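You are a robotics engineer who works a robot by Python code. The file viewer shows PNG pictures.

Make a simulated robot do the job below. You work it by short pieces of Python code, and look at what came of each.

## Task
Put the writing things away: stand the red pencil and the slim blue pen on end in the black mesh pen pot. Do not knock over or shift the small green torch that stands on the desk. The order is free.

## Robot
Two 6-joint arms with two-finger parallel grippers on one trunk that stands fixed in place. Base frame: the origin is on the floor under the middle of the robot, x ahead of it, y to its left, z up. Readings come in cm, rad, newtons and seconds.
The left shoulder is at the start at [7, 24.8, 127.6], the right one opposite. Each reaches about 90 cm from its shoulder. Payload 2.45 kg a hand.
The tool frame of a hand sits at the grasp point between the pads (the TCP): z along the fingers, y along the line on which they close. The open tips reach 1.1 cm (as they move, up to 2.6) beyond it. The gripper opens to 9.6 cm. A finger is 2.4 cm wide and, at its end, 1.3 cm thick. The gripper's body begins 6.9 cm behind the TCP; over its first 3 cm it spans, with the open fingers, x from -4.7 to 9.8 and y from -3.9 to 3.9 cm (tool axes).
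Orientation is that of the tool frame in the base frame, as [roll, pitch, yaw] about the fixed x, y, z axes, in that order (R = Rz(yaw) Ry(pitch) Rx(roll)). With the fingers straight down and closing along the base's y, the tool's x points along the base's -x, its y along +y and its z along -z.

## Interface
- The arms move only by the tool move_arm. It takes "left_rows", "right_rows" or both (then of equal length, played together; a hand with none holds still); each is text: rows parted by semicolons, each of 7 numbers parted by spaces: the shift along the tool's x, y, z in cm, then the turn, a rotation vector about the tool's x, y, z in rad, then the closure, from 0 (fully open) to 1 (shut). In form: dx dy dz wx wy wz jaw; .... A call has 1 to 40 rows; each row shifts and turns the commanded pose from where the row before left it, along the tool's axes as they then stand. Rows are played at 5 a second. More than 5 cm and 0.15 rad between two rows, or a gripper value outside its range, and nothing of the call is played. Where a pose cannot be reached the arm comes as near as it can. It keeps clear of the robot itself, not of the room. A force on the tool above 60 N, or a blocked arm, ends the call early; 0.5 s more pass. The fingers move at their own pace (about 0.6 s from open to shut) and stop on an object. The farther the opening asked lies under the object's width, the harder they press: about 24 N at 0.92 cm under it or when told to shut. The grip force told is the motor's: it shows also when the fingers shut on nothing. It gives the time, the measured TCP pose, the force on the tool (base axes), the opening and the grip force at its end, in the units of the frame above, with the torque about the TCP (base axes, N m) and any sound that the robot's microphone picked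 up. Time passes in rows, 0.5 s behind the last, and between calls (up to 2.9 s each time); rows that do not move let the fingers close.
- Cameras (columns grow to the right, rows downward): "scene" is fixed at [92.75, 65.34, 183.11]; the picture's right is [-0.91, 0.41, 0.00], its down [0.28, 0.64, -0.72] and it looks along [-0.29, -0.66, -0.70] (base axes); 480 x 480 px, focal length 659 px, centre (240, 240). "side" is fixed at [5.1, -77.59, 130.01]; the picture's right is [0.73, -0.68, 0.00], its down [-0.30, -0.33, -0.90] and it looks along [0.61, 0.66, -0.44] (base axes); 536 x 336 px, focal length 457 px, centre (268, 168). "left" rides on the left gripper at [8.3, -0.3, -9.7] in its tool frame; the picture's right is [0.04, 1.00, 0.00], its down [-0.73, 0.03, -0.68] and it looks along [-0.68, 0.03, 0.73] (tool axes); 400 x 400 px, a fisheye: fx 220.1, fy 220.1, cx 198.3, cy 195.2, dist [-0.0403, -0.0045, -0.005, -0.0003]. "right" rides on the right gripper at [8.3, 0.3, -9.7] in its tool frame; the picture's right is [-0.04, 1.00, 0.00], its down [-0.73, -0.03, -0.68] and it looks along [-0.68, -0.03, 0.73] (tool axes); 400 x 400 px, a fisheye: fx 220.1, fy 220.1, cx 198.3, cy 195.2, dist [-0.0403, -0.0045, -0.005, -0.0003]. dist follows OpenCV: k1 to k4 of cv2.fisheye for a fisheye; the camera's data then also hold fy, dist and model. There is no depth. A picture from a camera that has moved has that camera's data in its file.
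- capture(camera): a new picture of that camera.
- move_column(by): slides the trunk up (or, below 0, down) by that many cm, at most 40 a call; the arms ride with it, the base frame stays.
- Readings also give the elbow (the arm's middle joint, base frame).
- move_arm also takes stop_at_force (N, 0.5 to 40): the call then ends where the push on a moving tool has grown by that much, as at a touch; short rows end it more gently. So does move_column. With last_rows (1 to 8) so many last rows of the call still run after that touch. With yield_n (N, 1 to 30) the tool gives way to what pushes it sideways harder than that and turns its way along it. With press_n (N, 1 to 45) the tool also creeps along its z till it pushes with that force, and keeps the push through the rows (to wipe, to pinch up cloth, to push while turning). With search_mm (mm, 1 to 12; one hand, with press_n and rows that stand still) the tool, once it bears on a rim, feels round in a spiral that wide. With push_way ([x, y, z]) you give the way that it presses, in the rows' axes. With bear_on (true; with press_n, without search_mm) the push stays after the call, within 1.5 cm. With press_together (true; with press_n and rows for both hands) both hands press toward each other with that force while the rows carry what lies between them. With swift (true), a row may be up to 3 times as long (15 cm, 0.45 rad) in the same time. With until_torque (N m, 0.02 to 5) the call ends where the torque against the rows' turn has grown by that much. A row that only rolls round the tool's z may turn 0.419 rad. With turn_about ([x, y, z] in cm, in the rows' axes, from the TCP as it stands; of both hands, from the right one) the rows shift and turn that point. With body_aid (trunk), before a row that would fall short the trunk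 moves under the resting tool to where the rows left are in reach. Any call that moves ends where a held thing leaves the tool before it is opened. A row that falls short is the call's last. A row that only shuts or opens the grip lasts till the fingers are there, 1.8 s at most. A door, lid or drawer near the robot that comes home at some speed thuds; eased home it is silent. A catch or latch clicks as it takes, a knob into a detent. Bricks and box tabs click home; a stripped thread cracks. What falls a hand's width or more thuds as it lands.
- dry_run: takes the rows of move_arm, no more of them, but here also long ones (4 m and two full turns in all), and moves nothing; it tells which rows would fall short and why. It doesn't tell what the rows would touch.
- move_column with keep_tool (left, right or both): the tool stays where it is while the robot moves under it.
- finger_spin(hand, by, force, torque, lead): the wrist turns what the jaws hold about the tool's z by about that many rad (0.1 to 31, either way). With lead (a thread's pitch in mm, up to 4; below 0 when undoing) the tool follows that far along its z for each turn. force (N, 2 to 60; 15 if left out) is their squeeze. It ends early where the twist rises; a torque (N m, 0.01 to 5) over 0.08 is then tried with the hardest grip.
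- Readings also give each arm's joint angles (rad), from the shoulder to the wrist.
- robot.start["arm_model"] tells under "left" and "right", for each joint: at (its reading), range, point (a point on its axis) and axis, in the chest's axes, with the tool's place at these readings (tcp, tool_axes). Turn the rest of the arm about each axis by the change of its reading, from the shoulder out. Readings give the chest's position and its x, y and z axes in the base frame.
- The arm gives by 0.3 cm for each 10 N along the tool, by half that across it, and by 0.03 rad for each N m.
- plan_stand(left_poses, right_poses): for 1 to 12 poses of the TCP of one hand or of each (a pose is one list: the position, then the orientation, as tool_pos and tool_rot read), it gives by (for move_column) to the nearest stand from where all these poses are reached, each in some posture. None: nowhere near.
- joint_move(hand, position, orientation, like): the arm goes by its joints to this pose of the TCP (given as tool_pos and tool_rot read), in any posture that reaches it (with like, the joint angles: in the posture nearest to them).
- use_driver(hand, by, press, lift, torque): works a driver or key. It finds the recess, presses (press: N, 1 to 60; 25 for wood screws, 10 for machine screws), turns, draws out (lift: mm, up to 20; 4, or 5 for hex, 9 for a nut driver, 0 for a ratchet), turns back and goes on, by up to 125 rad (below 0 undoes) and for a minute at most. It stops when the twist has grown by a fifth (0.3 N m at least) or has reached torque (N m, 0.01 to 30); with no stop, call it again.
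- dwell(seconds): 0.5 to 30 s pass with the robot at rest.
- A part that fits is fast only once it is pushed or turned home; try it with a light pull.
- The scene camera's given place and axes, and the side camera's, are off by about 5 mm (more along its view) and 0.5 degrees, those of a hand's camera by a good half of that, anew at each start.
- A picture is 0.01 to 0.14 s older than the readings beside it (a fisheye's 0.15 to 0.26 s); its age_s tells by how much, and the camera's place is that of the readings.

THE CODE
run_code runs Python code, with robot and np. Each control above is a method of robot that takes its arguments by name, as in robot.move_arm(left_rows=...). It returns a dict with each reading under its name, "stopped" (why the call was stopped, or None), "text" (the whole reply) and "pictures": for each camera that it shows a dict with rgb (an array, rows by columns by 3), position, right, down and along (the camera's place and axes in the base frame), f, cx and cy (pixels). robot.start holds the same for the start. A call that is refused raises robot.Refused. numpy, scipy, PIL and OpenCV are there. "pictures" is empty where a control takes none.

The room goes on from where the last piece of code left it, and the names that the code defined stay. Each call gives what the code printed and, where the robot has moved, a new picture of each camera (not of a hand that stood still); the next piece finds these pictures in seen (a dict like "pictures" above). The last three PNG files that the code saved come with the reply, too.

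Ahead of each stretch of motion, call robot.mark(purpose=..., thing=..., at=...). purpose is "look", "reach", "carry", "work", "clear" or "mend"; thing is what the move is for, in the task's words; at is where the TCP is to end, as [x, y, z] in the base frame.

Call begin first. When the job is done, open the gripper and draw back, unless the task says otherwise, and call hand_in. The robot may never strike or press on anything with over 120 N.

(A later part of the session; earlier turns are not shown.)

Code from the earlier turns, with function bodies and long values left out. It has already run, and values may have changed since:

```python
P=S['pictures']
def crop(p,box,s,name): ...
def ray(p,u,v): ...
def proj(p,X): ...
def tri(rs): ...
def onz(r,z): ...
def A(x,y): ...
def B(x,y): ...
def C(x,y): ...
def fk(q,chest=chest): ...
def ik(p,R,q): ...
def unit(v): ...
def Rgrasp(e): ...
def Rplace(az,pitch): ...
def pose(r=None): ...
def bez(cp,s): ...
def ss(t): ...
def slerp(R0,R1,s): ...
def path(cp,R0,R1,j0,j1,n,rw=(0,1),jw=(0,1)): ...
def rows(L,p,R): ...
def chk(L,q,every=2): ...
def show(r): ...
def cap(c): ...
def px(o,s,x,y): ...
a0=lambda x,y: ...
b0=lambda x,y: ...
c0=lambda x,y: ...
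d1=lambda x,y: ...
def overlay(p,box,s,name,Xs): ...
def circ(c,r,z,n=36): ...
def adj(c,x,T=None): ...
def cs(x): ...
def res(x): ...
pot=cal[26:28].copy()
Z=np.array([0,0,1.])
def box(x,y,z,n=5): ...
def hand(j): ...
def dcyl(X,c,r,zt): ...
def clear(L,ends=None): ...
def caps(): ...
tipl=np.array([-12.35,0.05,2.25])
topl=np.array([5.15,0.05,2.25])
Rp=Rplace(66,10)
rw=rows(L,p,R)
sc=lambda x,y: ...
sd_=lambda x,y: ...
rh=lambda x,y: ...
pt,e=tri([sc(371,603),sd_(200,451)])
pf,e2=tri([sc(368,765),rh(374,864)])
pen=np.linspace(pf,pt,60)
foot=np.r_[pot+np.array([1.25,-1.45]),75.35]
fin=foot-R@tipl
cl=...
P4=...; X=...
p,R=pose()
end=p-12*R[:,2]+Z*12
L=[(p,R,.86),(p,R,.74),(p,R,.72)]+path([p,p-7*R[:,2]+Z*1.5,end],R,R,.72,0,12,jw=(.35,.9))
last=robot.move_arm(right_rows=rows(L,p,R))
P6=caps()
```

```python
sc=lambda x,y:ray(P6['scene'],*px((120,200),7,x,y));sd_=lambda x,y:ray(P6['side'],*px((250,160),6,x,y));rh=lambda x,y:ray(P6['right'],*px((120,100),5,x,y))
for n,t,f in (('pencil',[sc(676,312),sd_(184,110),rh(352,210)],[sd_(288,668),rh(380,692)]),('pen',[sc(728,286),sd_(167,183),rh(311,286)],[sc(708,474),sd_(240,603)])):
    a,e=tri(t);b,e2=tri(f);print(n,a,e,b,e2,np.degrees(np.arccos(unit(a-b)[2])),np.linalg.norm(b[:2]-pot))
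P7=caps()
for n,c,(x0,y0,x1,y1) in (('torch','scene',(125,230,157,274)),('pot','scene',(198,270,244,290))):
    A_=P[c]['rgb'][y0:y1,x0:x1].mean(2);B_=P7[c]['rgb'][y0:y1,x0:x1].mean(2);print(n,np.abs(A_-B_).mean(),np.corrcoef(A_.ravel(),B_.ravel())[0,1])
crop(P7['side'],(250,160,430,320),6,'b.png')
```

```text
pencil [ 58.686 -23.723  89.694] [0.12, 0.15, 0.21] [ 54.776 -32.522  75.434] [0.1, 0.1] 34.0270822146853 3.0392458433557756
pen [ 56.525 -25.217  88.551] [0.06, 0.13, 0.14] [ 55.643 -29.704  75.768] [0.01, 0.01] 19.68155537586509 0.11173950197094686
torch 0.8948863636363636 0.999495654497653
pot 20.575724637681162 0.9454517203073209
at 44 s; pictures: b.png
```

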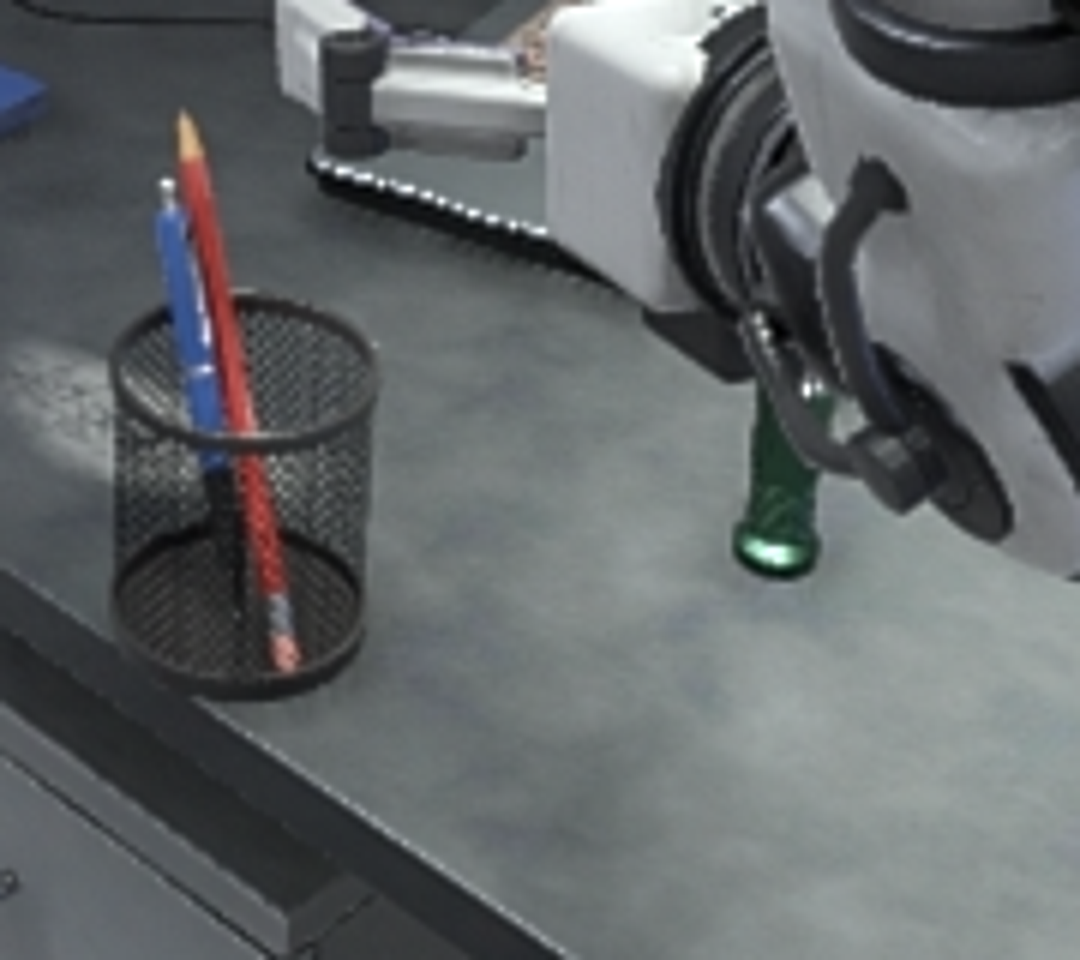

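Request:
hand_in()

```text
Handed in.
```

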